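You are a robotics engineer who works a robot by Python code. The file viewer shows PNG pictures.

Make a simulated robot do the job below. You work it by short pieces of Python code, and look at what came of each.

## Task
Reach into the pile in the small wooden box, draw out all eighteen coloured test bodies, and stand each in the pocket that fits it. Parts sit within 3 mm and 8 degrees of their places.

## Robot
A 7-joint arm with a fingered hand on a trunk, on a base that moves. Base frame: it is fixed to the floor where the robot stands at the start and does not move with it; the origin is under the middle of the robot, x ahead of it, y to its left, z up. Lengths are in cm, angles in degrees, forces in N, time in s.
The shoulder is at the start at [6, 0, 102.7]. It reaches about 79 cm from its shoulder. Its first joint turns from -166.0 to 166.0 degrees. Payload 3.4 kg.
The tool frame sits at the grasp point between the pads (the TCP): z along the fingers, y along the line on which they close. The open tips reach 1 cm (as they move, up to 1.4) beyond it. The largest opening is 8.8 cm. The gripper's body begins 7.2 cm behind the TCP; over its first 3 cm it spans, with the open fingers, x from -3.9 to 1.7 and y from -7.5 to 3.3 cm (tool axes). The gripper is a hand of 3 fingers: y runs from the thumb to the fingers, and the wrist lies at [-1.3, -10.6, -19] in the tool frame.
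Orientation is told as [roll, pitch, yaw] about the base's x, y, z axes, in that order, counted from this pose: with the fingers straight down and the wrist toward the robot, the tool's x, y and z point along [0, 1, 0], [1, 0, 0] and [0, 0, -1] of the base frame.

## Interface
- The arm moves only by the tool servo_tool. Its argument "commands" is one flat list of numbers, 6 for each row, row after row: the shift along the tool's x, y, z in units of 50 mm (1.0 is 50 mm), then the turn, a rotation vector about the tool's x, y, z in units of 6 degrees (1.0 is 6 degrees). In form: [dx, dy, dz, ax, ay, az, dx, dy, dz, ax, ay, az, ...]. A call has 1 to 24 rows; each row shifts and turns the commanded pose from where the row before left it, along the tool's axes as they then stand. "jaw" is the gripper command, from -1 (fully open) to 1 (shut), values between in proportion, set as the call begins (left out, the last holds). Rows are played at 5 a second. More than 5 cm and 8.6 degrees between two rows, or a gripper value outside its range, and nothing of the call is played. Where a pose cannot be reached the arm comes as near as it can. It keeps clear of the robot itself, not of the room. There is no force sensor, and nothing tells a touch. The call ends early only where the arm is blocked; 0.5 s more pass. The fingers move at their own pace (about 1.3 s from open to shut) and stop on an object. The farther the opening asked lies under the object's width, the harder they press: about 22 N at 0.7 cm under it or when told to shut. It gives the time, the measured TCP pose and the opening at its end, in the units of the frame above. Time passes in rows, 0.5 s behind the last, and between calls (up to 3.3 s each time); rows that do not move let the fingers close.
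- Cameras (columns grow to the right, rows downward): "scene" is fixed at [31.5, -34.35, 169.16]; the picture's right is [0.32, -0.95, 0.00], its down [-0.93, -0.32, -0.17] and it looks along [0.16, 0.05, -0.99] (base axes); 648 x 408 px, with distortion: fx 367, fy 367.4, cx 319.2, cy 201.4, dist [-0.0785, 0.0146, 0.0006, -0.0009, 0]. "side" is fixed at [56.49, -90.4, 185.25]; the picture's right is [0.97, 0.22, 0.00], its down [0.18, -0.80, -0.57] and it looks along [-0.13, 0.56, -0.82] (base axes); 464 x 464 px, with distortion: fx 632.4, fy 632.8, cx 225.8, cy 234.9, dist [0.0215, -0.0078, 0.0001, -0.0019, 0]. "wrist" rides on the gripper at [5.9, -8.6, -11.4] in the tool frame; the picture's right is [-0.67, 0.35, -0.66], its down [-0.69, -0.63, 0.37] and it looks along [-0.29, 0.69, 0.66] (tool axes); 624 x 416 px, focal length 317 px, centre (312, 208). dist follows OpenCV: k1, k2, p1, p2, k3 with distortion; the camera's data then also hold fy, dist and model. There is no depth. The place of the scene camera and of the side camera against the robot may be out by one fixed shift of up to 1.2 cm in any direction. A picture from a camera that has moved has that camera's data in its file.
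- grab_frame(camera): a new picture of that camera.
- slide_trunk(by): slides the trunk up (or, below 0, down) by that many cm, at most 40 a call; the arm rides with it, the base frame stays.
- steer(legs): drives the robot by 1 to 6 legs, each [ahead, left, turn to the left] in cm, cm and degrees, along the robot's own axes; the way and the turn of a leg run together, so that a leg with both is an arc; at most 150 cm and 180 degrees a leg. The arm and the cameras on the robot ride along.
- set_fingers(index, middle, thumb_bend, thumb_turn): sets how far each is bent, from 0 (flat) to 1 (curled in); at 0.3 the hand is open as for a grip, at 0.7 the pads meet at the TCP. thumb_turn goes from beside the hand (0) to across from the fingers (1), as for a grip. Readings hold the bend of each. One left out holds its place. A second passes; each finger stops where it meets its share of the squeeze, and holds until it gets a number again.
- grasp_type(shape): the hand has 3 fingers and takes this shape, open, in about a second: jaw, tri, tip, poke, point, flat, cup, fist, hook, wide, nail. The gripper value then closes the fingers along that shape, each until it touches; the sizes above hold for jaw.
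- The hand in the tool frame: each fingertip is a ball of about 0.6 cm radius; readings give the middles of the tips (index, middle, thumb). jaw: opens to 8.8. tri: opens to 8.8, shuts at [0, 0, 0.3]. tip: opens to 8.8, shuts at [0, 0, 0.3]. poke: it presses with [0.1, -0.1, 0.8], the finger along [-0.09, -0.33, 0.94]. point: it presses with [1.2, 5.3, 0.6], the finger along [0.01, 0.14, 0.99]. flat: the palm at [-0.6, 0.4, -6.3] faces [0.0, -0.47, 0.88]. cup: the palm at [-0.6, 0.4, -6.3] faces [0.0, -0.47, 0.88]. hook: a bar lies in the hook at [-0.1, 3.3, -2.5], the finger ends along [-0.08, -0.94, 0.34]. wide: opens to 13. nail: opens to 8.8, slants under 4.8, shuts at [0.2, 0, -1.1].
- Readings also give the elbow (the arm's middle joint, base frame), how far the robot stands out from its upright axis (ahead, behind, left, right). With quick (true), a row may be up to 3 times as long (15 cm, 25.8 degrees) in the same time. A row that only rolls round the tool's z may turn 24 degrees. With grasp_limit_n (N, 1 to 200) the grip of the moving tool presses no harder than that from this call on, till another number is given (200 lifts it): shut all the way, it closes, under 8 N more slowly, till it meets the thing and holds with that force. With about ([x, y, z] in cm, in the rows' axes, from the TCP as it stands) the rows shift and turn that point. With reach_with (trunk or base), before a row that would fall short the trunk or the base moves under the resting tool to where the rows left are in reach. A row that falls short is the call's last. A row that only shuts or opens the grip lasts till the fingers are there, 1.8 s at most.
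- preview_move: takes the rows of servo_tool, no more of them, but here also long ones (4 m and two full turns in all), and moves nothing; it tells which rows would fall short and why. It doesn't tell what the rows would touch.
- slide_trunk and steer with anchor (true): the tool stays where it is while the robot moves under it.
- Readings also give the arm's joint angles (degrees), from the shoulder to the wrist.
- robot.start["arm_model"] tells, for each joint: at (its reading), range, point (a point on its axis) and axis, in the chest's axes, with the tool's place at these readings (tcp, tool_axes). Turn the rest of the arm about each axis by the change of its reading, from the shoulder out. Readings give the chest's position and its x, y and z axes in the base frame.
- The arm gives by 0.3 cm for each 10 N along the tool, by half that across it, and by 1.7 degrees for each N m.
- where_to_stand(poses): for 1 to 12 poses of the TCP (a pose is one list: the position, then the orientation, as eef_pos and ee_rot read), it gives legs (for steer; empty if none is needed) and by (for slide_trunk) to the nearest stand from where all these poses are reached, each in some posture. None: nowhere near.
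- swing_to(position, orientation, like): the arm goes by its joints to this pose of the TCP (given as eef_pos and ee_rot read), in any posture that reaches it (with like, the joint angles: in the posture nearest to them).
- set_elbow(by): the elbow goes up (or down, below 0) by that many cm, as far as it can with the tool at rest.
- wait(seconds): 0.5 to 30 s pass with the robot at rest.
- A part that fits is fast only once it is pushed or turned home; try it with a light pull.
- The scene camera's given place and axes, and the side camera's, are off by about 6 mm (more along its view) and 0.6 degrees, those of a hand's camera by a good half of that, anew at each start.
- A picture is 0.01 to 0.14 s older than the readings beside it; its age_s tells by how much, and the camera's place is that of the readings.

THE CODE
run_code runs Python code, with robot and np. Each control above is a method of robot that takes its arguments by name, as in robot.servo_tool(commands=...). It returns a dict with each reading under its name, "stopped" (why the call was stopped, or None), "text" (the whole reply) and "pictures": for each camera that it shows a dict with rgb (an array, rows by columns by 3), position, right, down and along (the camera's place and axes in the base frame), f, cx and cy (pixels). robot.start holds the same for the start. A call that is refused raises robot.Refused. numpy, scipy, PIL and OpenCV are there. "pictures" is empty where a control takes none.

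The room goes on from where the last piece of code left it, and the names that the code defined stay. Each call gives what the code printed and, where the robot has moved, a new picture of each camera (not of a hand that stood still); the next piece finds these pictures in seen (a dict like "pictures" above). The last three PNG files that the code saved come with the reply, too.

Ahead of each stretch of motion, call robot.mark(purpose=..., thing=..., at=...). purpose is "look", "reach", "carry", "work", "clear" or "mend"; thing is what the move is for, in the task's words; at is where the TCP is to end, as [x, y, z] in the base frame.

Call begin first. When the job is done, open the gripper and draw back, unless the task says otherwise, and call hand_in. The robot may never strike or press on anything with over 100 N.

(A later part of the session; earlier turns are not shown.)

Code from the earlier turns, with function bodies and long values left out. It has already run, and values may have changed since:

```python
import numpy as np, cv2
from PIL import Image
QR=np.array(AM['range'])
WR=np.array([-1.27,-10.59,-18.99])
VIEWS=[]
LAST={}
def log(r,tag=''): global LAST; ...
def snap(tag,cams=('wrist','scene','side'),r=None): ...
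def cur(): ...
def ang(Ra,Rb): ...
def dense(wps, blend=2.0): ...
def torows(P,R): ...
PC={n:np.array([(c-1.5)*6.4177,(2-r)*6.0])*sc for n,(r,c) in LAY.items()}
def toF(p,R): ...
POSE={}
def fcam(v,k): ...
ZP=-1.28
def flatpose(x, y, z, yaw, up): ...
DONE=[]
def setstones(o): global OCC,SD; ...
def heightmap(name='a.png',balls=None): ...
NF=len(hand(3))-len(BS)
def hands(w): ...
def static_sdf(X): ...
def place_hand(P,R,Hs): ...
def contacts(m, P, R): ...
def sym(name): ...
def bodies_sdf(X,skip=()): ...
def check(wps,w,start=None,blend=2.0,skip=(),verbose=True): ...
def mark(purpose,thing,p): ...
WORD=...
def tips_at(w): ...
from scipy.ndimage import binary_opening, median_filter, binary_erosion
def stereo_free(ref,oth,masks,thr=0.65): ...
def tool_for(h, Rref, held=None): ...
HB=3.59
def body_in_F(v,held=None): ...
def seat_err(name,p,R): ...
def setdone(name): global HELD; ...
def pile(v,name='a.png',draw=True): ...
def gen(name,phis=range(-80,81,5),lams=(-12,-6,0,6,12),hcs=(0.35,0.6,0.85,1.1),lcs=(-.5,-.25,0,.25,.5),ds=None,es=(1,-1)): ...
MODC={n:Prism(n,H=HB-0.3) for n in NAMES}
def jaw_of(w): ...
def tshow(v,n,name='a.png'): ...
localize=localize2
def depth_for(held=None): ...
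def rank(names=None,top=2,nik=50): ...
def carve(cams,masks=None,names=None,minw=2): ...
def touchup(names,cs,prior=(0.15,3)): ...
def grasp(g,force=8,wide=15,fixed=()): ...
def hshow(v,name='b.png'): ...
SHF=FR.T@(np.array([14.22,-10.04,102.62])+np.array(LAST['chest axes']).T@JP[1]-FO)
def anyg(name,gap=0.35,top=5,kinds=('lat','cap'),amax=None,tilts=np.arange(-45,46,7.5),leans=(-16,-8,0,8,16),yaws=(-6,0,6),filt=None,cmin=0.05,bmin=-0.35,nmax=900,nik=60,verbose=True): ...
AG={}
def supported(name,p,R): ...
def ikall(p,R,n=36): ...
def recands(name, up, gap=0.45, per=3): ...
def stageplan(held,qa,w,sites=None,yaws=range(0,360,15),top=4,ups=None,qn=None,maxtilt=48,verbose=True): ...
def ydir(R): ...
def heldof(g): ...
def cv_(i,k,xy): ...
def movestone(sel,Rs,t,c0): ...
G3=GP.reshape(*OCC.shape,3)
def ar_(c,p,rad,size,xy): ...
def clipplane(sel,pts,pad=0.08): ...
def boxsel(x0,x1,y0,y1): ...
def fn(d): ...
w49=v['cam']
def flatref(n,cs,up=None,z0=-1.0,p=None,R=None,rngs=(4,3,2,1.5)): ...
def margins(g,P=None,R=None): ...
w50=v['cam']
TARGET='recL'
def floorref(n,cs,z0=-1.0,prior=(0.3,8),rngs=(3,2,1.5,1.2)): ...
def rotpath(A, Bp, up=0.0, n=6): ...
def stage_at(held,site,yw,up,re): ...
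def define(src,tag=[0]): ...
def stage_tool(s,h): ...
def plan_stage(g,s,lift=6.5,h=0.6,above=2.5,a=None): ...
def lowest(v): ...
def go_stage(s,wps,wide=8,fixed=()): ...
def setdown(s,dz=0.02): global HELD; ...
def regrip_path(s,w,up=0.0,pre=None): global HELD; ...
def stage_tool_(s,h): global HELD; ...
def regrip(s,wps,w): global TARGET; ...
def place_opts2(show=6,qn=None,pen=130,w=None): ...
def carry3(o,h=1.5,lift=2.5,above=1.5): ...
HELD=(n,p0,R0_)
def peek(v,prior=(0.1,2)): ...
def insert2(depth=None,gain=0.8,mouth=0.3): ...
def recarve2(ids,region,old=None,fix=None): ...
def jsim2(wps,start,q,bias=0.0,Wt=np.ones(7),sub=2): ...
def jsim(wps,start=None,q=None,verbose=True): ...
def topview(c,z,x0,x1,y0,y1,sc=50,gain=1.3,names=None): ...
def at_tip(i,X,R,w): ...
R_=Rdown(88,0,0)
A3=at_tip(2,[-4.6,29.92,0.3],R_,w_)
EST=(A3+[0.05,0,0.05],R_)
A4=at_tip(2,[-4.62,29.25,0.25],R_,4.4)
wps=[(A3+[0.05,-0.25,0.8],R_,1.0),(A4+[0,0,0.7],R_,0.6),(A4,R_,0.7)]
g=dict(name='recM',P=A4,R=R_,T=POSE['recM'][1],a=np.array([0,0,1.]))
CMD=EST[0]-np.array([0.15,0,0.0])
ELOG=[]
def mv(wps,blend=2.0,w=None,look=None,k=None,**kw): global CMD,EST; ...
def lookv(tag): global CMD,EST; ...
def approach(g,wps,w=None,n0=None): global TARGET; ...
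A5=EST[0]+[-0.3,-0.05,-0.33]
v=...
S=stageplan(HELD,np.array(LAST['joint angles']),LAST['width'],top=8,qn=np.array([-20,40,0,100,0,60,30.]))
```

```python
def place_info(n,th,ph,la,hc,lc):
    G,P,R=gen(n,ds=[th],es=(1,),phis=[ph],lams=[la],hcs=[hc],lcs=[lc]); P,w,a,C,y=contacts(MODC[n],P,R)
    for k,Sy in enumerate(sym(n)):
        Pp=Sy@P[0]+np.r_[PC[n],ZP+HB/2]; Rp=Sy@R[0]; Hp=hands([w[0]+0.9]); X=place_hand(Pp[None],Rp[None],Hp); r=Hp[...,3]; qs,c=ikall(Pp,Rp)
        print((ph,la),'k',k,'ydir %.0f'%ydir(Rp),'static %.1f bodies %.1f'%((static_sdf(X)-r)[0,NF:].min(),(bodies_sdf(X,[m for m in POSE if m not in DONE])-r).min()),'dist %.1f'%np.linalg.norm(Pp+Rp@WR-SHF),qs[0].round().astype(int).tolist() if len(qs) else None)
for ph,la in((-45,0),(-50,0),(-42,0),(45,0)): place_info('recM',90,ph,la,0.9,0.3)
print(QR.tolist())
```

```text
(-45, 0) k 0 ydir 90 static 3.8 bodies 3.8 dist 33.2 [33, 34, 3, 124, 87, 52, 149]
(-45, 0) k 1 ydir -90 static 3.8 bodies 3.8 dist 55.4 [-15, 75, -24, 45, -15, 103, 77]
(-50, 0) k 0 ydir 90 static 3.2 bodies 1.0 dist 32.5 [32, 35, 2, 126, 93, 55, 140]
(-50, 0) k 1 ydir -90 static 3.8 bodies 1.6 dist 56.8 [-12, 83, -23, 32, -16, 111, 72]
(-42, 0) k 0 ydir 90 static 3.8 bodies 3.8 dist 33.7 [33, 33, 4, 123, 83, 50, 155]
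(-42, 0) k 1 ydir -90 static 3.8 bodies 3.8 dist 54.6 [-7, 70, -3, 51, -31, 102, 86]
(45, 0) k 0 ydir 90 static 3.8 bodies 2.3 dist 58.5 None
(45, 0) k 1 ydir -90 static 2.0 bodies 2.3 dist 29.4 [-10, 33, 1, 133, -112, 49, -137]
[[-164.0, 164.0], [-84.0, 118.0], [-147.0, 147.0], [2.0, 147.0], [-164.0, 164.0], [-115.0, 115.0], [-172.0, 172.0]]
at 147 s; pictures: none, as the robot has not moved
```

```python
def re_of(r0,ph,la,hc,lc,th=None):
    n=r0['name']; G,P,R=gen(n,ds=[r0['G'][0] if th is None else th],es=(1,),phis=[ph],lams=[la],hcs=[hc],lcs=[lc]); P,w,a,C,y=contacts(MODC[n],P,R); print('re w %.2f'%w[0],a[0].round(),C[0].round(2).tolist())
    return dict(r0,G=G[0],Pb=P[0],Rb=R[0],w=w[0])
re=re_of(S[0]['re'],-43,0,0.8,0.05); s=stage_at(HELD,(11.15,11.3),90,S[0]['up'],re); print(supported('recM',*s['pose']),s['q'].round(),(tips_at(re['w']+1.0)@s['re']['R'].T+s['re']['P']).round(2).tolist())
wps=plan_stage(g,s); Q=jsim(wps,verbose=False)[1]
def rp(A):
    r=s['re']; up=np.array([0,0,1.9]); return [(A[0]+up,A[1],1.8)]+[(p+up,R) for p,R in rotpath(A,(r['P'],r['R']),0.0,6)]+[(r['P'],r['R'],1.2)]
rw,c=regrip_path(s,4.2,pre=rp); jsim(rw,stage_tool(s,0.02),Q[-1]);
```

```text
re w 3.02 [0. 0. 0.] [[-0.5, 2.12, 0.38], [0.52, 2.12, 1.36], [-0.13, -2.12, 0.7]]
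0.5675048908483937 [  10.   59.   -4.   64.   43.   73. -121.] [[13.75, 10.92, 1.33], [13.85, 9.94, 0.32], [8.54, 10.58, 0.99]]
transit up,d4,pw (0, -10, 1) clear 1.6 len 33 zmax 10.9
{'static': '0.65@0/65 s2', 'bodies': '1.05@0/65 s19', 'stones': '0.24@0/65 s3', 'held': [0.8, 1.9, 4.3, 6.3, 2.8, 1.9, 1.7, 2.0, 2.3, 2.4, 3.5, 1.6, 0.6]}
jsim step 9 travel [38, 47, 9, 54, 18, 35, 20] end [-3, 61, -27, 64, 62, 81, -126] margin 31 |q6|min 48 arm clr 2.0 elbow [-14.  11.  33.]
every row is in reach
{'static': '0.38@79/80 s2', 'bodies': '0.18@0/80 s0', 'stones': '8.42@0/80 s3'}
jsim step 51 travel [41, 41, 15, 87, 52, 56, 55] end [4, 53, -22, 97, 102, 62, -78] margin 32 |q6|min 48 arm clr 2.0 elbow [-16.   8.  37.]
jsim step 5 travel [9, 15, 9, 35, 40, 22, 52] end [6, 52, -20, 97, 101, 61, -78] margin 33 |q6|min 61 arm clr 2.0 elbow [-16.   8.  37.]
at 147 s; pictures: scene, wrist, side
```

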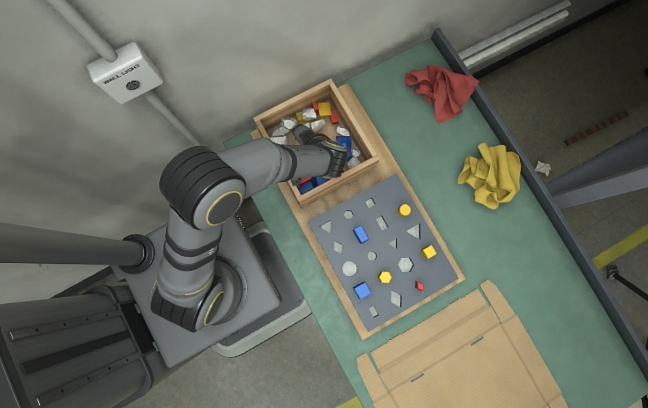

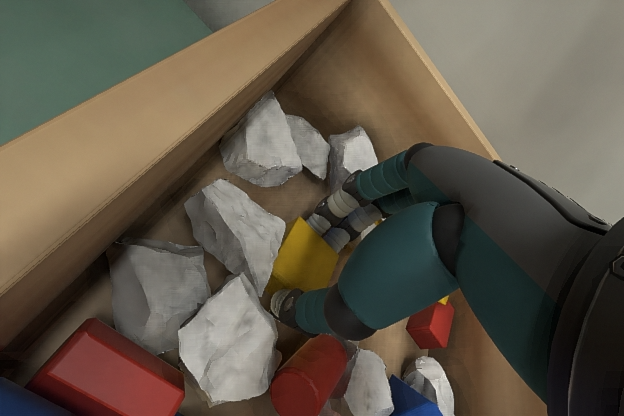

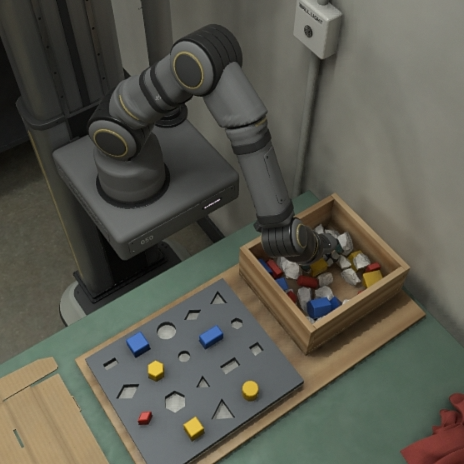

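```python
kh=HELD; HELD=None; c=check(rw,4.4,start=stage_tool_(s,kh),skip=['recM'],blend=0.5); HELD=kh
if c>0.3: v=go_stage(s,wps,fixed=['side','scene'])
```

```text
{'static': '0.38@79/80 s2', 'bodies': '0.66@79/80 s22', 'stones': '8.37@0/80 s3'}
rows 13 t 150.9 at [11.31 11.47  1.98] err [ 0.02  0.28 -0.03] deg 0.37 w 3.19 q [-4, 62, -30, 63, 64, 82, -127]
loc n=167/170 F [11.4  11.27  2.  ] vs reading [ 0.1  -0.17 -0.03] sd [0.01 0.01 0.03]
view 64 true-est [ 0.11  0.08 -0.01] true-CMD [ 0.17  0.09 -0.03]
inhand [0.11 0.07 0.58] shift [-0.02 -0.04  0.  ] rot [-0.04 -1.68 -0.93] [(153, 225), (44, 223), (24, 221)] gaps [ 0.01 -0.   -0.05]
tips in body [[0.31, -0.36, 2.38], [0.29, 1.04, 2.37], [0.33, 0.11, -2.32]] axis in tool [0.01 1.   0.01] tips [[0.46, 2.1, 0.26], [-0.9, 2.18, 0.28], [-0.02, -2.29, 0.22]]
body at [11.28 11.34  1.42] lowest 0.53 up [1.   0.03 0.  ]
at 151 s; pictures: scene, wrist, side, a.png
```

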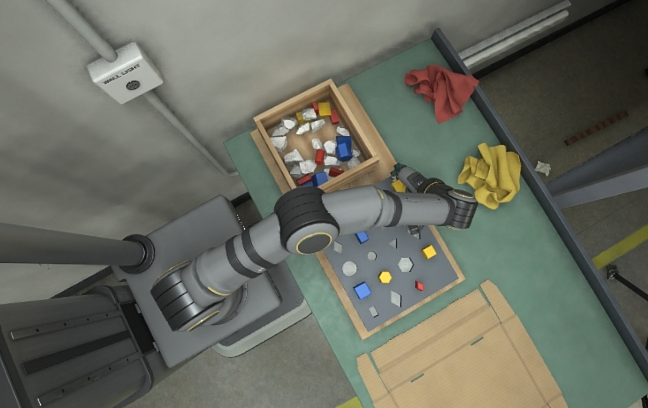

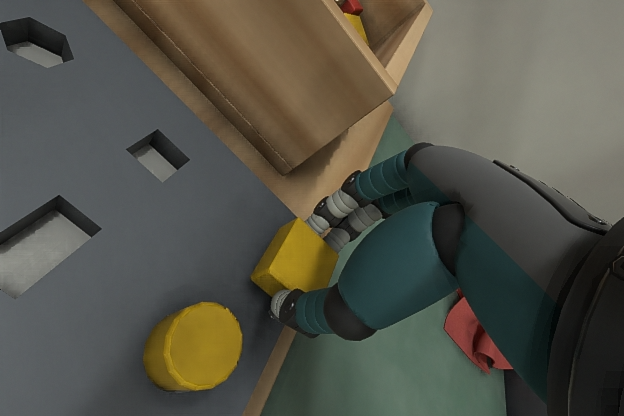

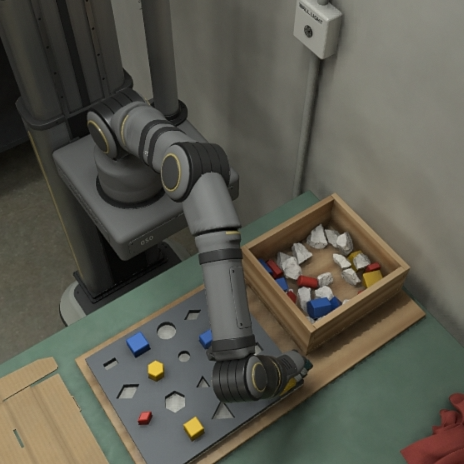

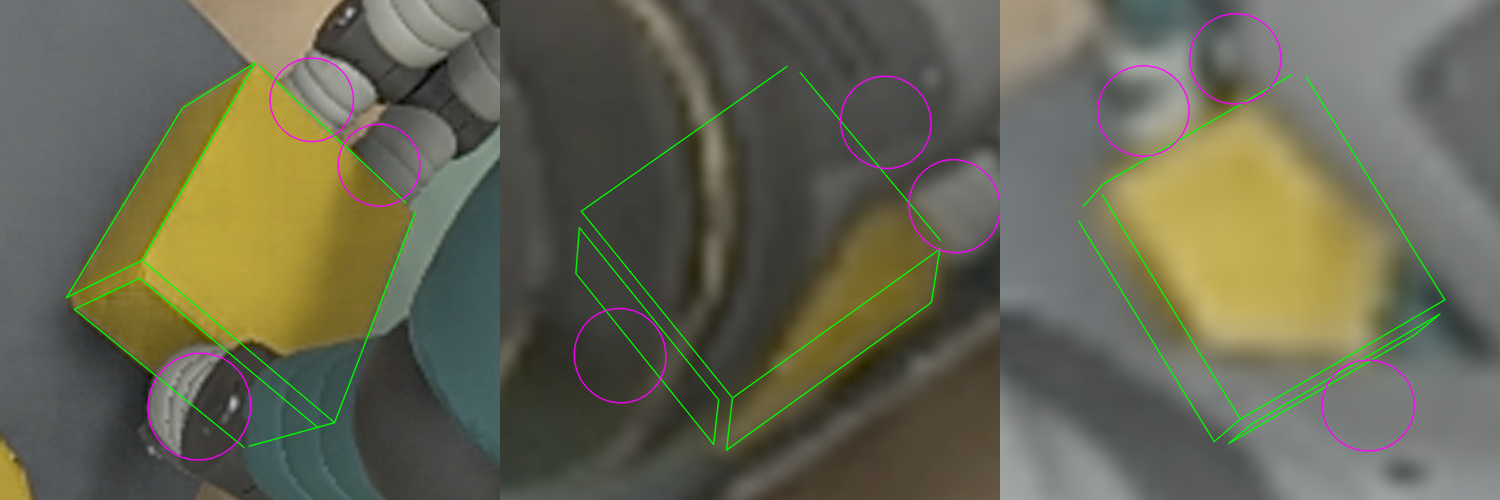

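```python
FIXS=fcam(v,'side'); rw,c=regrip_path(s,4.4,pre=rp)
if c>0.15: setdown(s); v,g=regrip(s,rw,4.35)
```

```text
{'static': '0.38@79/80 s2', 'bodies': '0.32@0/80 s0', 'stones': '8.37@0/80 s3'}
jsim step 5 travel [9, 16, 10, 38, 39, 25, 52] end [4, 52, -22, 98, 102, 62, -78] margin 31 |q6|min 62 arm clr 2.0 elbow [-16.   8.  37.]
{'static': '0.48@14/15 s2', 'bodies': '1.27@14/15 s19', 'stones': '8.50@14/15 s4', 'held': [0.4, 0.1, 0.0]}
rows 2 t 151.8 at [11.38 11.27  1.41] err [ 0.09  0.04 -0.02] deg 0.11 w 3.19 q [-4, 63, -30, 62, 63, 82, -125]
rows 16 t 157.0 at [11.21 10.12  1.22] err [ 0.04 -0.24  0.07] deg 0.26 w 4.32 q [3, 53, -23, 97, 102, 62, -77]
loc n=13/13 F [11.15 10.15  1.16] vs reading [-0.01  0.07 -0.09] sd [0.03 0.02 0.02]
view 65 true-est [-0.03 -0.21 -0.  ] true-CMD [ 0.03 -0.18 -0.01]
recM [11.1  11.3   0.84] moved [-0.05 -0.    0.01] axis [-0.01  1.   -0.  ] [(152, 221), (145, 223), (86, 221)]
G [ 90.   -43.     0.     0.8    0.05] w3.02 ang [0. 0. 0.] axial [0.38 1.36 0.7 ] margin +x-x+z-z [0.8 0.7 0.8 0.7] clr [ 0.28  0.64 11.53] dz0.00 tips z [1.34 0.33 0.97]
off plan [-0.15  0.01 -0.15] 0.5 deg
tips [[0.44, 2.73, 0.32], [-0.98, 2.73, 0.27], [0.07, -2.77, 0.2]]
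at 157 s; pictures: scene, wrist, side, a.png
```

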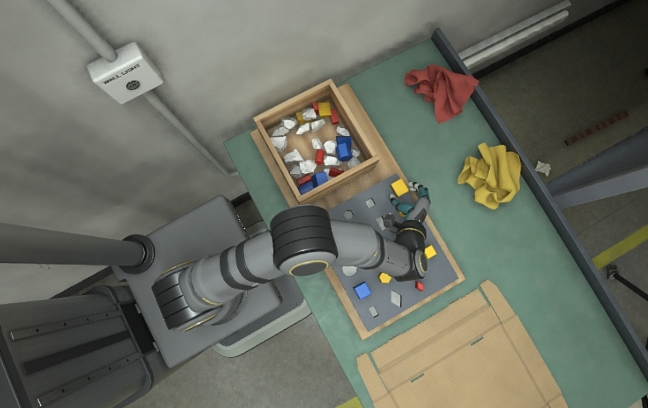

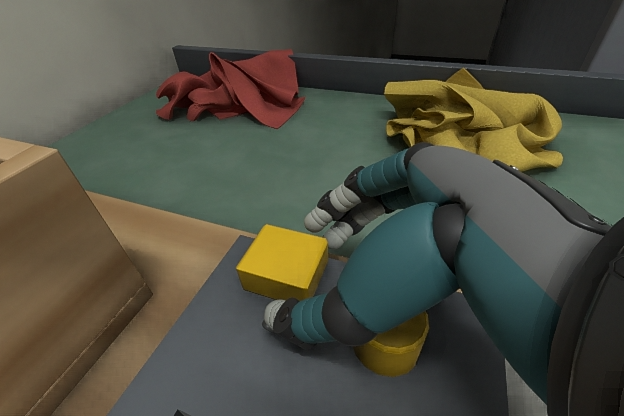

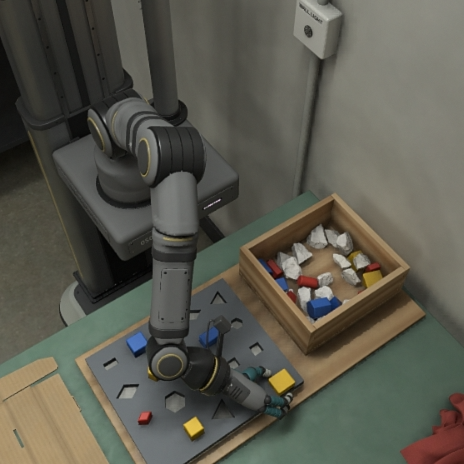

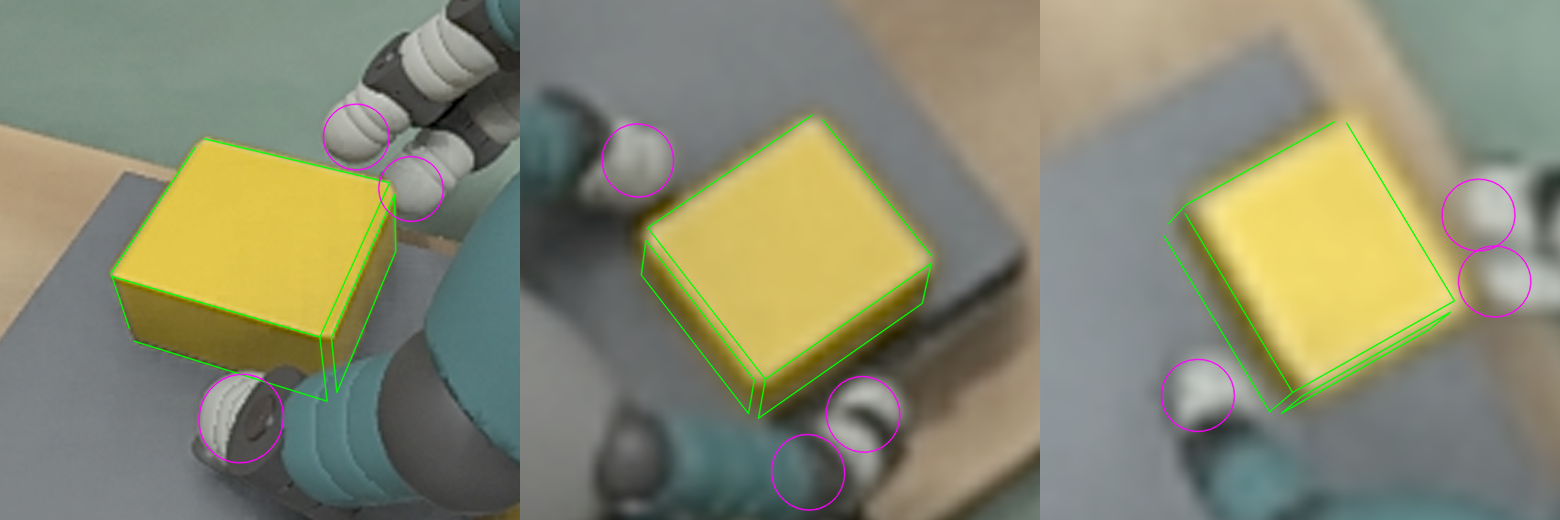

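```python
FIX=[fcam(v,'side'),fcam(v,'scene')]
P1=g['P']+[0.05,0.12,0.14]; v=mv([(P1,g['R'],0.6)],blend=0.1,look='at recM'); margins(g,*EST)
v=grasp(g,wide=0,fixed=['side','scene'])
def flathold(v):
    # the body still lies flat on the plate: fit it so, and take that as the in-hand pose
    global HELD
    n=HELD[0]; POSE[n]=body_in_F(v); flatref(n,[v['cam'],fcam(v,'side')],z0=0.0,rngs=(2,1.5,1.2)); p,R=POSE[n]; H=(n,EST[1].T@(p-EST[0]),EST[1].T@R); print('flat vs free',H[1]-HELD[1],'%.1f deg'%ang(H[2],HELD[2])); return H
H=flathold(v); O=place_opts2(); W_=[carry3(o) for o in O[:2]]
```

```text
rows 1 t 157.6 at [11.17 10.53  1.18] err [-0.01  0.05 -0.12] deg 0.44 w 4.32 q [3, 53, -23, 98, 103, 62, -77]
loc n=12/12 F [11.16 10.51  1.27] vs reading [0.01 0.06 0.04] sd [0.05 0.02 0.02]
view 66 true-est [-0.02  0.03 -0.03] true-CMD [ 0.   -0.11 -0.04]
w3.02 ang [0. 0. 0.] margin +x-x+z-z [0.5 0.8 0.9 0.6] balls in body [[0.6, 2.12, -0.23], [-0.41, 2.12, -1.21], [0.24, -2.12, -0.55]] dy -0.00
grip t 159.2 w 2.61 [[0.49, 1.73, 0.31], [-1.06, 1.86, 0.21], [-0.09, -2.14, 0.3]] [0.59, 0.58, 0.58, 1.0]
loc n=11/11 F [11.13 10.58  1.33] vs reading [-0.02 -0.01  0.02] sd [0.05 0.02 0.02]
view 67 true-est [-0.03  0.07  0.05] true-CMD [-0.03 -0.04  0.01]
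inhand [0.17 0.   0.81] shift [ 0.03  0.03 -0.05] rot [ 0.61 -0.27 -0.81] [(134, 221), (105, 225), (66, 221)] gaps [-0.03 -0.03 -0.01]
tips in body [[-0.57, 2.09, 0.19], [0.44, 2.09, 1.15], [-0.29, -2.11, 0.51]] axis in tool [-0.68  0.02 -0.73] tips [[0.49, 1.73, 0.31], [-1.06, 1.86, 0.21], [-0.09, -2.14, 0.3]]
recM [11.15 11.31  0.84] moved [ 0.03  0.03 -0.06] axis [ 0.02 -1.   -0.  ] [(88, 221), (96, 223)]
flat vs free [-0.03  0.03  0.06] 0.5 deg
k 0 cost 240 clr 0.95 (far 3.8 bodies 3.8) ydir 90 tilt 43 turn 119 [25, 34, -5, 123, 88, 55, 153]
k 1 cost 272 clr 0.95 (far 3.8 bodies 3.8) ydir -90 tilt 43 turn 121 [-14, 72, -19, 50, -19, 101, 81]
depth -1.22
transit up,d4,pw (8, 10, 1.4) clear 1.9 len 15 zmax 10.0
{'static': '0.13@0/175 s1', 'bodies': '1.00@0/175 s22', 'stones': '11.43@121/175 s14', 'held': [1.1, 2.3, 2.7, 3.2, 3.3, 4.1, 4.5, 5.0, 5.4, 5.8, 6.2, 6.6, 7.0, 7.4, 7.7, 8.0, 8.2, 8.3, 8.2, 7.9, 7.5, 7.2, 6.7, 6.3, 5.9, 5.5, 5.1, 4.7, 4.3, 3.9, 3.6, 3.4, 3.1, 2.5, 1.5]}
jsim step 8 travel [20, 25, 24, 33, 10, 9, 237] end [-6, 35, -38, 124, 95, 70, 158] margin 13 |q6|min 62 arm clr 2.0 elbow [-21.  11.  43.]
every row is in reach
rows 35
transit up,d4,pw (16, 0, 1) clear 2.1 len 27 zmax 13.7
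{'static': '0.13@0/120 s1', 'bodies': '1.00@0/120 s22', 'stones': '9.11@66/120 s0', 'held': [1.1, 3.0, 3.0, 2.1, 2.6, 3.6, 4.1, 4.2, 4.0, 3.6, 3.2, 3.0, 3.3, 3.7, 4.1, 4.3, 5.0, 5.2, 4.6, 4.0, 3.6, 3.2, 2.5, 1.5]}
jsim step 11 travel [35, 50, 46, 48, 80, 41, 137] end [-31, 84, -68, 52, 22, 102, 60] margin 12 |q6|min 62 arm clr 2.0 elbow [-15.  22.  25.]
every row is in reach
rows 24
at 159 s; pictures: scene, wrist, side, a.png
```

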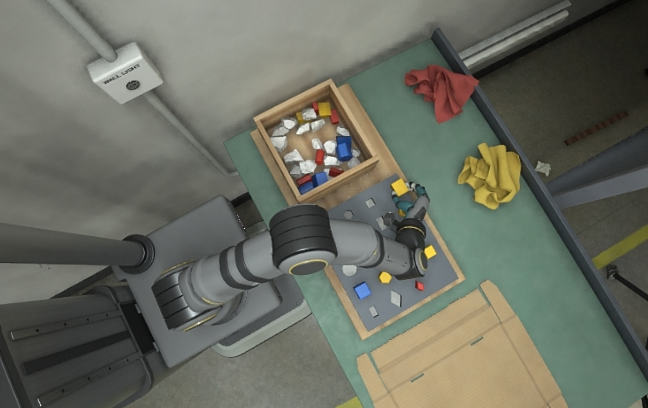

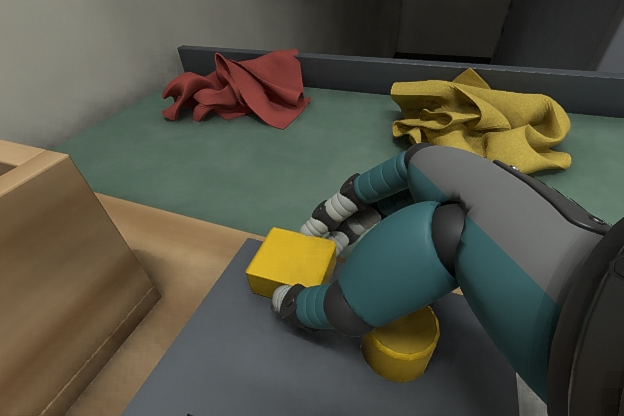

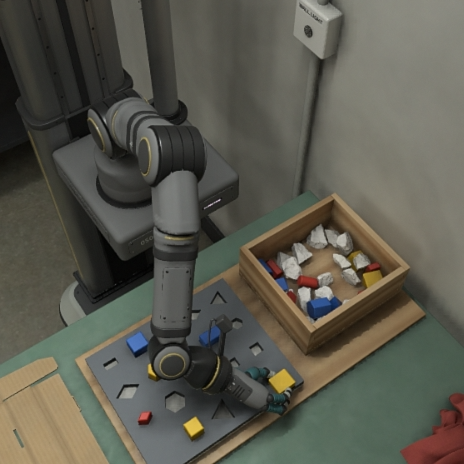

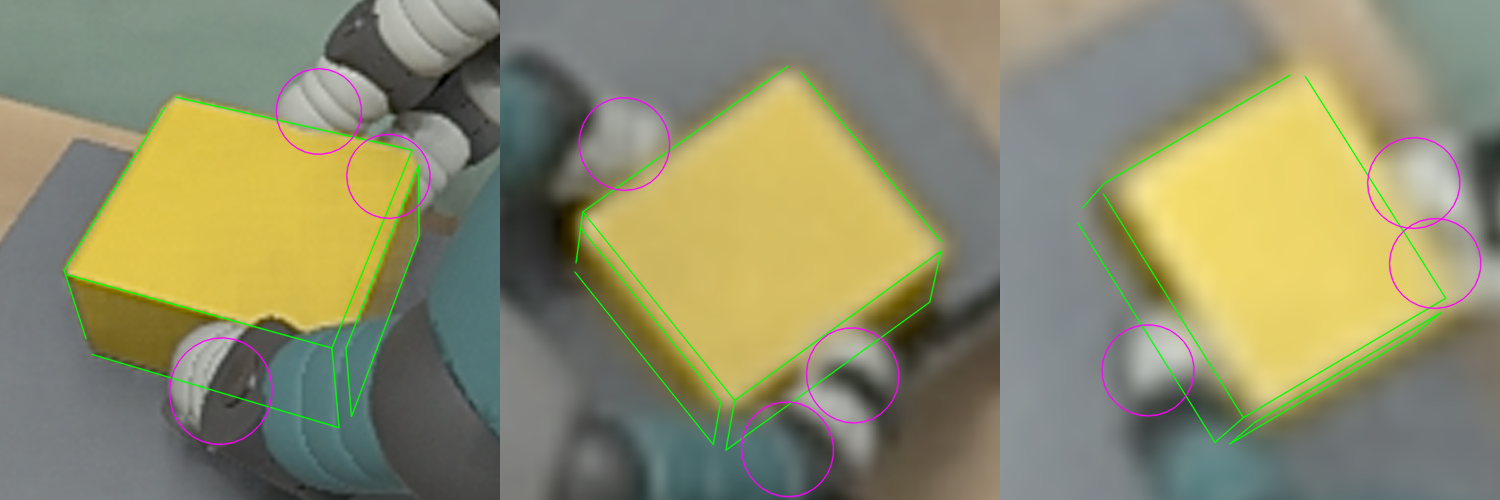

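```python
HELD=('recM',(H[1]+HELD[1])/2,H[2]); pile(v,'b.png'); DONE.append('recM'); kh=HELD
for n in['cirS','hexL']: AG[n]=anyg(n,top=6,kinds=('lat','cap'),amax=22)
DONE.remove('recM')
Image.fromarray(np.hstack([topview(c,0.7,-6,8,21,33,sc=42) for c in [VIEWS[59]['cam'],w49,FIX[1]]])).save('a.png')
```

```text
cirS lat s0.76 P [-2.05 28.49  0.65] w1.98 ang [6, 9, 6] 17 clr [ 0.46  1.36 -0.23  0.34] ydir149 tilt-15 lean-3 axis [ 0.98  0.1  -0.16] [-20, 57, 1, 68, 18, 87, -128]
cirS lat s0.74 P [-2.64 28.04  1.21] w1.95 ang [9, 11, 9] 20 clr [ 0.4   2.22 -0.32  0.43] ydir150 tilt-22 lean-19 axis [ 1.   -0.01 -0.03] [-28, 52, -2, 75, 8, 80, -114]
cirS lat s0.72 P [-2.05 28.5   0.65] w1.99 ang [2, 7, 0] 16 clr [ 0.41  1.45 -0.38  0.39] ydir143 tilt-15 lean-5 axis [ 0.99  0.   -0.16] [-18, 55, 2, 71, 19, 83, -124]
cirS lat s0.72 P [-2.07 28.46  0.65] w1.97 ang [8, 12, 6] 20 clr [ 0.54  1.44 -0.23  0.31] ydir149 tilt-8 lean-4 axis [ 0.95  0.1  -0.29] [-17, 52, 3, 76, 19, 80, -135]
cirS lat s0.70 P [-2.38 28.48  1.21] w1.83 ang [19, 18, 18] 29 clr [0.43 2.16 0.02 0.49] ydir155 tilt-29 lean-16 axis [0.99 0.1  0.05] [-24, 60, 7, 64, -1, 90, -111]
cirS lat s0.69 P [-2.07 28.55  0.85] w1.96 ang [9, 11, 9] 19 clr [ 0.45  1.53 -0.2   0.44] ydir150 tilt-23 lean-6 axis [ 0.99  0.1  -0.03] [-24, 62, -2, 61, 15, 93, -122]
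hexL cap s0.73 P [ 3.23 26.34  2.79] w3.23 ang [0, 0, 0] 14 clr [ 1.49 -0.27  0.75  0.28] ydir73 tilt7 lean-10 axis [ 0. -1.  0.] [-2, 31, 13, 107, 31, 27, -90]
hexL cap s0.67 P [ 3.2  26.34  2.77] w3.23 ang [0, 0, 0] 22 clr [ 1.89 -0.23  0.69  0.27] ydir73 tilt15 lean-10 axis [ 0. -1.  0.] [-2, 28, 14, 113, 36, 18, -98]
hexL cap s0.63 P [ 3.51 26.26  2.8 ] w3.23 ang [0, 0, 0] 18 clr [ 0.74 -0.31  0.8   0.26] ydir73 tilt-0 lean-10 axis [ 0. -1.  0.] [-16, 34, -6, 101, 44, 40, -94]
hexL cap s0.62 P [ 2.45 26.31  2.21] w3.37 ang [17, 17, 5] 29 clr [0.86 0.14 0.25 0.28] ydir-91 tilt-44 lean3 axis [-0.1   0.96 -0.28] [-41, 43, 4, 108, -71, 66, -156]
hexL cap s0.60 P [ 3.41 26.2   2.58] w3.28 ang [8, 5, 8] 21 clr [ 1.89 -0.21  0.5   0.25] ydir75 tilt15 lean-3 axis [ 0.   -0.99 -0.14] [5, 29, 16, 115, 63, 21, -128]
hexL cap s0.60 P [ 2.91 26.38  2.55] w3.23 ang [0, 0, 0] 16 clr [ 2.06 -0.31  0.34  0.19] ydir73 tilt22 lean-10 axis [ 0. -1.  0.] [-2, 26, 16, 119, 53, 8, -119]
at 159 s; pictures: b.png, a.png
```

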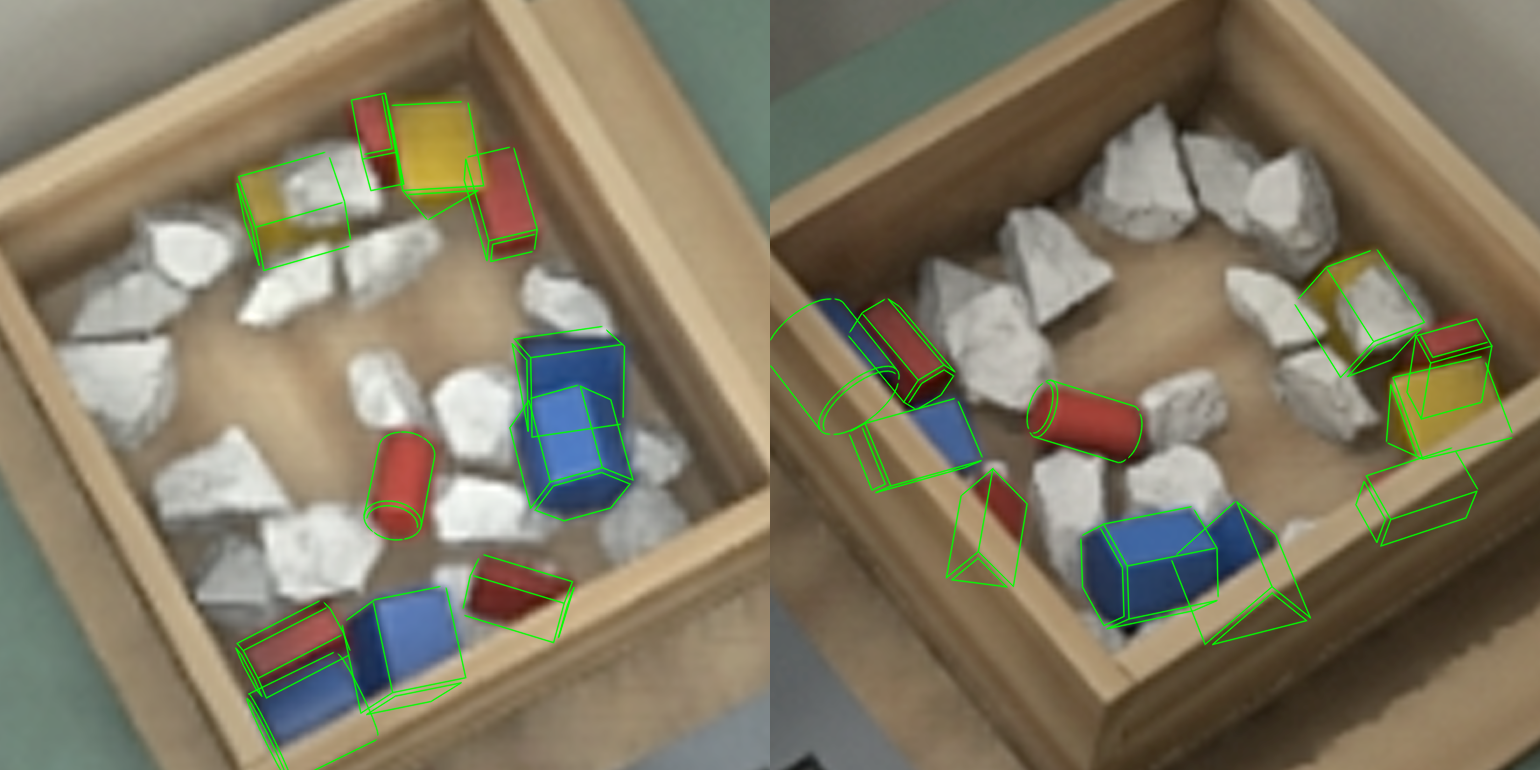

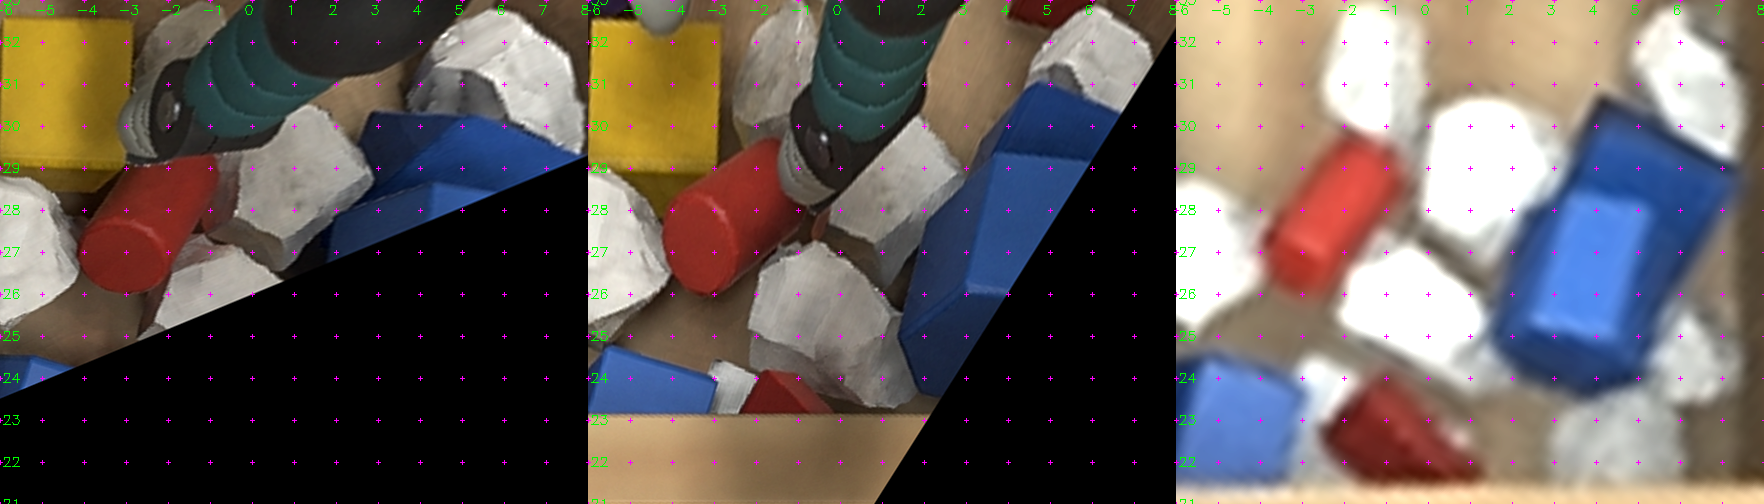

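```python
o=[x for x in place_opts2(show=0) if x['k']==1][0]; wps=carry3(o)
def docarry2(wps):
    n=HELD[0]; mark('carry',WORD[n],tool_for(depth_for(),wps[-1][1])[0]); v=mv(wps,look='hover '+n); peek(v); seat_err(n,*body_in_F(v)); hshow(v); return v
v=docarry2(wps)
```

```text
depth -1.22
transit up,d4,pw (16, 0, 1) clear 2.1 len 27 zmax 13.7
{'static': '0.13@0/120 s1', 'bodies': '1.00@0/120 s22', 'stones': '9.16@66/120 s0', 'held': [1.1, 3.0, 3.0, 2.0, 2.6, 3.6, 4.0, 4.2, 4.0, 3.6, 3.2, 3.0, 3.3, 3.7, 4.1, 4.3, 5.0, 5.2, 4.6, 4.0, 3.6, 3.2, 2.5, 1.5]}
jsim step 11 travel [35, 50, 44, 49, 81, 41, 137] end [-31, 83, -66, 51, 21, 102, 60] margin 12 |q6|min 62 arm clr 2.0 elbow [-15.  22.  25.]
every row is in reach
rows 24
rows 24 t 164.6 at [3.67 5.83 3.99] err [ 0.1  -0.01 -0.03] deg 0.35 w 2.65 q [-29, 82, -61, 49, 16, 102, 62]
loc n=230/233 F [3.81 5.93 4.06] vs reading [0.13 0.15 0.02] sd [0.01 0.01 0.01]
view 68 true-est [0.24 0.09 0.05] true-CMD [0.23 0.07 0.05]
peek shift [ 0.04 -0.03 -0.08] rot [2.31 0.72 0.74] [(142, 221)] median px 0.24
recM foot off [0.24 0.09] foot z 1.55 tilt 0.2 yaw 0.2
at 165 s; pictures: scene, wrist, side, b.png
```

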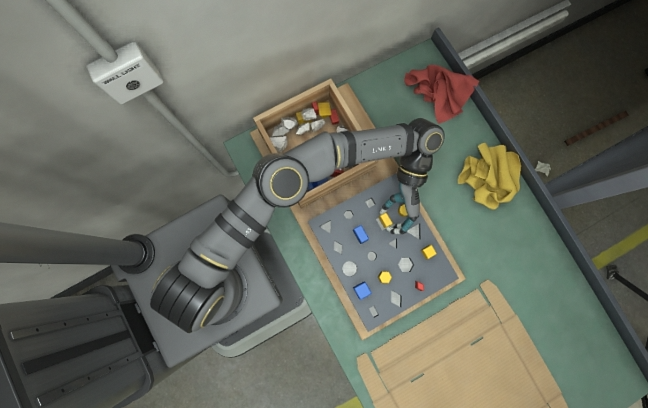

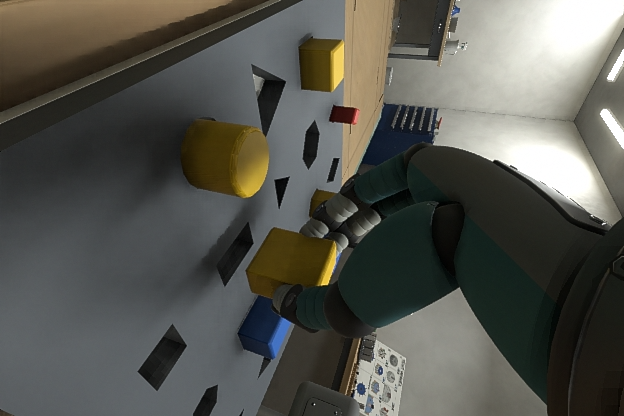

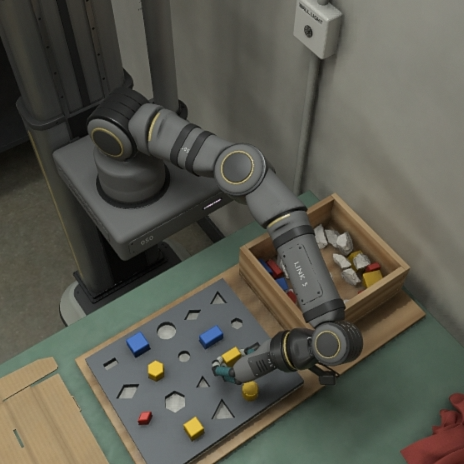

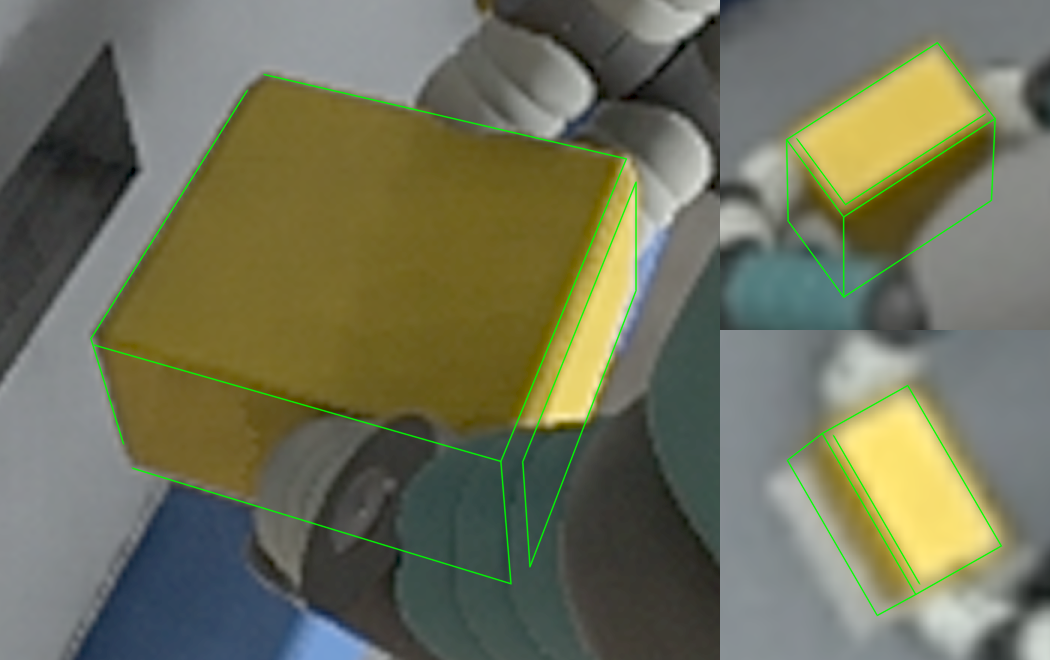

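```python
v=insert2()
```

```text
corr [-0.24 -0.09 -1.25] 0.3 deg
rows 3 t 165.6 at [3.42 5.8  2.76] err [-0.14 -0.05 -0.05] deg 0.47 w 2.65 q [-30, 83, -62, 50, 19, 101, 63]
loc n=187/190 F [3.54 5.94 2.69] vs reading [ 0.15  0.16 -0.12] sd [0.01 0.01 0.01]
view 69 true-est [-0.02  0.1  -0.13] true-CMD [ 0.16  0.16 -0.09]
peek shift [ 0.06 -0.06 -0.08] rot [1.83 1.02 0.27] [(129, 221)] median px 0.28
recM foot off [-0.01  0.09] foot z 0.17 tilt 0.4 yaw 0.3
{'static': '0.18@19/20 s0', 'bodies': '3.80@0/20 s68', 'stones': '11.90@0/20 s19', 'held': [0.1, -0.4, -0.9, -1.2]}
rows 4 t 166.9 at [3.49 5.75 1.26] err [-0.07 -0.09 -0.04] deg 0.38 w 2.64 q [-29, 85, -62, 50, 19, 100, 64]
loc n=134/134 F [3.5  5.8  1.32] vs reading [ 0.02  0.15 -0.01] sd [0.01 0.01 0.01]
view 70 true-est [-0.06 -0.05  0.03] true-CMD [ 0.07  0.08 -0.04]
peek shift [0.02 0.   0.03] rot [1.3  0.15 0.23] [(68, 221)] median px 0.23
recM foot off [-0.06 -0.04] foot z -1.19 tilt 0.1 yaw 0.1
at 167 s; pictures: scene, wrist, side, b.png
```

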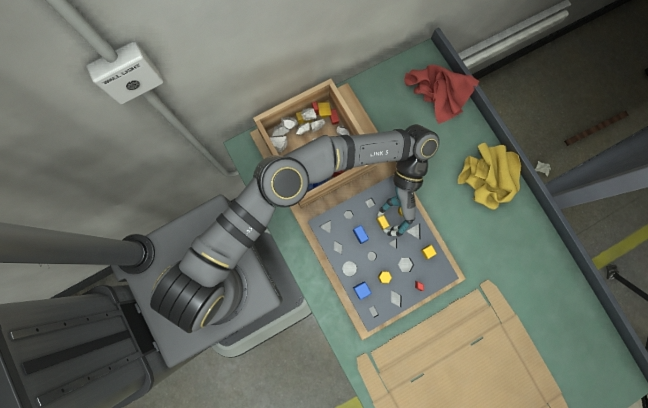

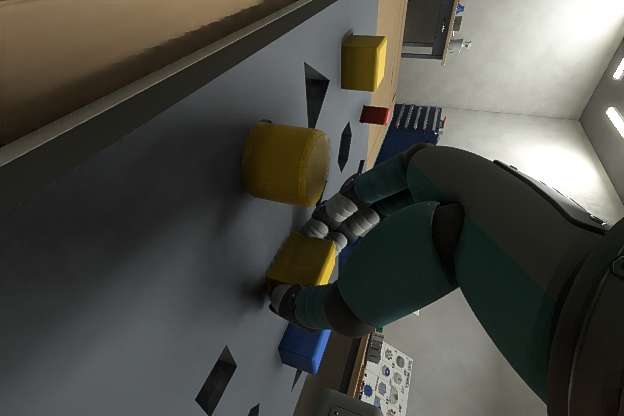

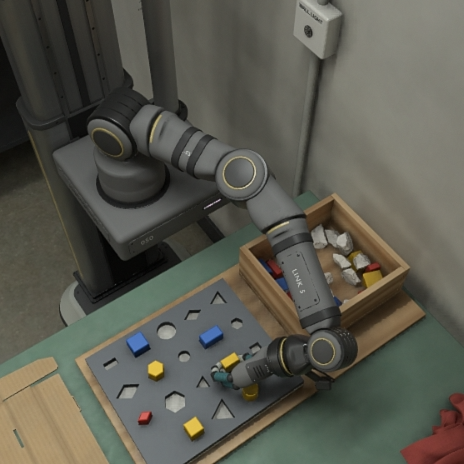

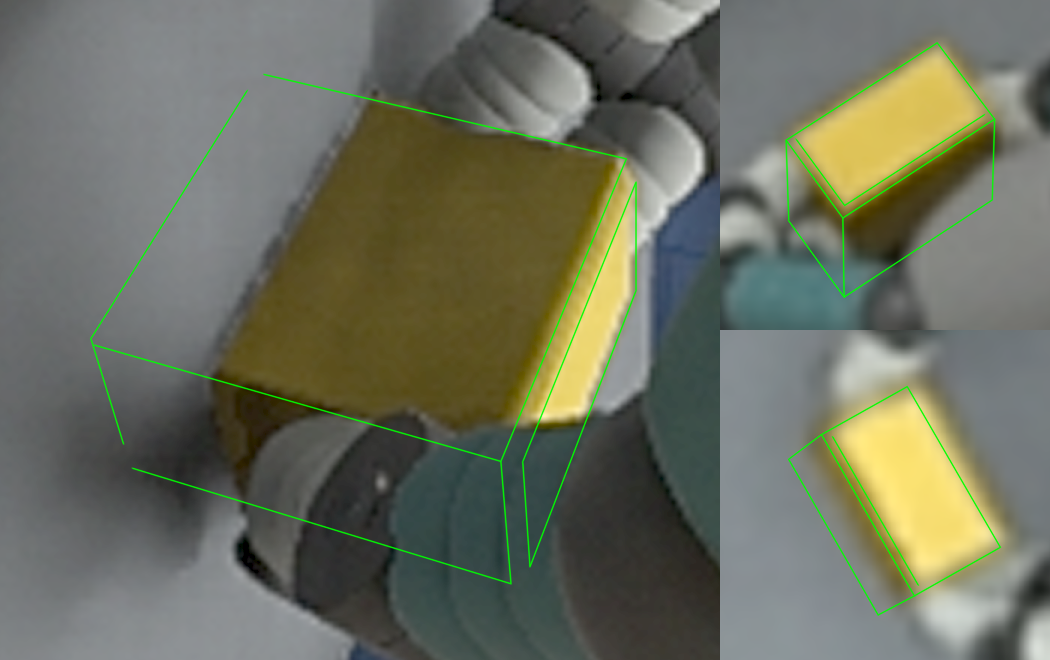

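```python
setdone('recM'); w59=VIEWS[59]['cam']; w60,w61,w62=[VIEWS[i]['cam'] for i in(60,61,62)]
now={n:POSE[n] for n in POSE if n not in DONE}
for i,pm in((60,(-4.71,31.87)),(61,(-4.76,31.9)),(62,(-4.76,31.9))): VIEWS[i]['cam'].poses=dict(now,recM=flatpose(*pm,-0.16,88.5,0))
hm=lambda *ii:[VIEWS[i]['hm'] for i in ii]
stereo_free(w59,[w49,w62,w50],hm(49,62,50)); stereo_free(w49,[w59,w50,w62],hm(59,50,62)); stereo_free(w62,[w59,w49],hm(59,49))
new=carve([VIEWS[i]['cam'] for i in(49,50,51,59,60,62)]+FIX,hm(49,50,51,59,60,62)+[None,None],minw=2); reg_=boxsel(-11.5,3.2,24.2,35.2)|boxsel(-11.5,-1,35.2,41.3)
OCC2=OCC.copy(); setstones(binary_opening(np.where(reg_,new&(OCC|(G3[...,2]<0.9)|(G3[...,1]>35)),OCC),np.ones((3,3,3)))); heightmap('a.png')
touchup(['cirS'],[w59,w62,w50,w49]); touchup(['hexL'],[w59,w49]+FIX)
AG['cirS']=anyg('cirS',top=6,kinds=('lat','cap'),amax=20); rank(['cirS'],top=5)
```

```text
cirS [ 0.   -0.    0.02] 3.1 [(97, 122), (58, 115), (80, 88), (68, 124)] zmin -0.97
hexL [ 0.02  0.04 -0.05] 0.4 [(36, 38), (135, 142), (178, 281), (236, 281)] zmin -1.05
cirS lat s0.82 P [-2.42 28.45  1.23] w1.85 ang [17, 18, 17] 28 clr [0.39 2.29 0.02 0.49] ydir151 tilt-24 lean-20 axis [ 1. -0.  0.] [-30, 54, -3, 72, 7, 82, -113]
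cirS lat s0.79 P [-2.18 28.62  1.05] w1.88 ang [15, 19, 15] 28 clr [0.42 1.91 0.11 0.46] ydir155 tilt-22 lean-14 axis [ 0.99  0.11 -0.07] [-28, 56, -3, 69, 10, 85, -122]
cirS lat s0.75 P [-2.05 28.82  1.02] w1.83 ang [18, 20, 18] 29 clr [0.37 1.9  0.28 0.48] ydir154 tilt-24 lean-14 axis [ 0.99  0.1  -0.03] [-29, 58, -4, 66, 10, 88, -119]
cirS lat s0.72 P [-2.8  27.76  1.2 ] w2.00 ang [4, 9, 5] 18 clr [ 0.4   1.92 -0.38  0.41] ydir147 tilt-16 lean-21 axis [ 0.99 -0.07 -0.12] [-26, 46, 0, 84, 8, 71, -115]
cirS lat s0.69 P [-2.14 28.5   0.86] w1.94 ang [6, 18, 8] 27 clr [ 0.47  1.77 -0.06  0.31] ydir153 tilt-9 lean-12 axis [ 0.95  0.1  -0.3 ] [-21, 47, 2, 82, 14, 73, -133]
cirS lat s0.67 P [-2.67 28.    1.22] w1.95 ang [6, 15, 8] 25 clr [ 0.48  2.22 -0.3   0.43] ydir149 tilt-15 lean-21 axis [ 0.99 -0.02 -0.17] [-26, 45, 0, 85, 8, 70, -119]
cirS s-0.13 G [0.0, -55.0, 0.0, 1.1, 0.15] w1.92 ang [18.0, 24.0] clr [ 1.21  0.65 -0.39] pc0.39 dz0.00 tilt14 ydir-34>0 [-26, 27, 18, 132, 85, -50, -18] [-26, 33, -16, 139, 65, -51, -72]
cirS s-0.18 G [0.0, -50.0, 0.0, 1.1, 0.15] w1.91 ang [20.0, 25.0] clr [ 0.67  0.64 -0.44] pc0.95 dz0.00 tilt18 ydir-34>0 [-43, 25, -1, 135, 79, -42, -6] [-43, 34, -34, 140, 62, -38, -64]
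cirS s-0.27 G [0.0, -50.0, 6.0, 1.1, 0.0] w1.92 ang [18.0, 24.0] clr [ 1.36  0.46 -0.65] pc0.76 dz0.00 tilt16 ydir-33>-5 [-17, 24, 22, 135, 77, -42, -13] [-7, 28, 1, 136, 71, -50, -84]
cirS s-0.32 G [0.0, -45.0, 6.0, 1.1, 0.0] w1.91 ang [20.0, 26.0] clr [ 0.81  0.36 -0.68] pc0.83 dz0.00 tilt21 ydir-32>-4 [-36, 22, 1, 138, 67, -35, 3] [-27, 27, -22, 137, 71, -36, -79]
cirS s-0.34 G [0.0, -55.0, 6.0, 1.1, 0.15] w1.92 ang [18.0, 24.0] clr [ 1.49  0.63 -0.55] pc0.32 dz0.00 tilt11 ydir-33>-5 [-22, 24, 18, 132, 88, -42, -24] [-10, 32, 1, 135, 73, -56, -85]
at 167 s; pictures: a.png
```

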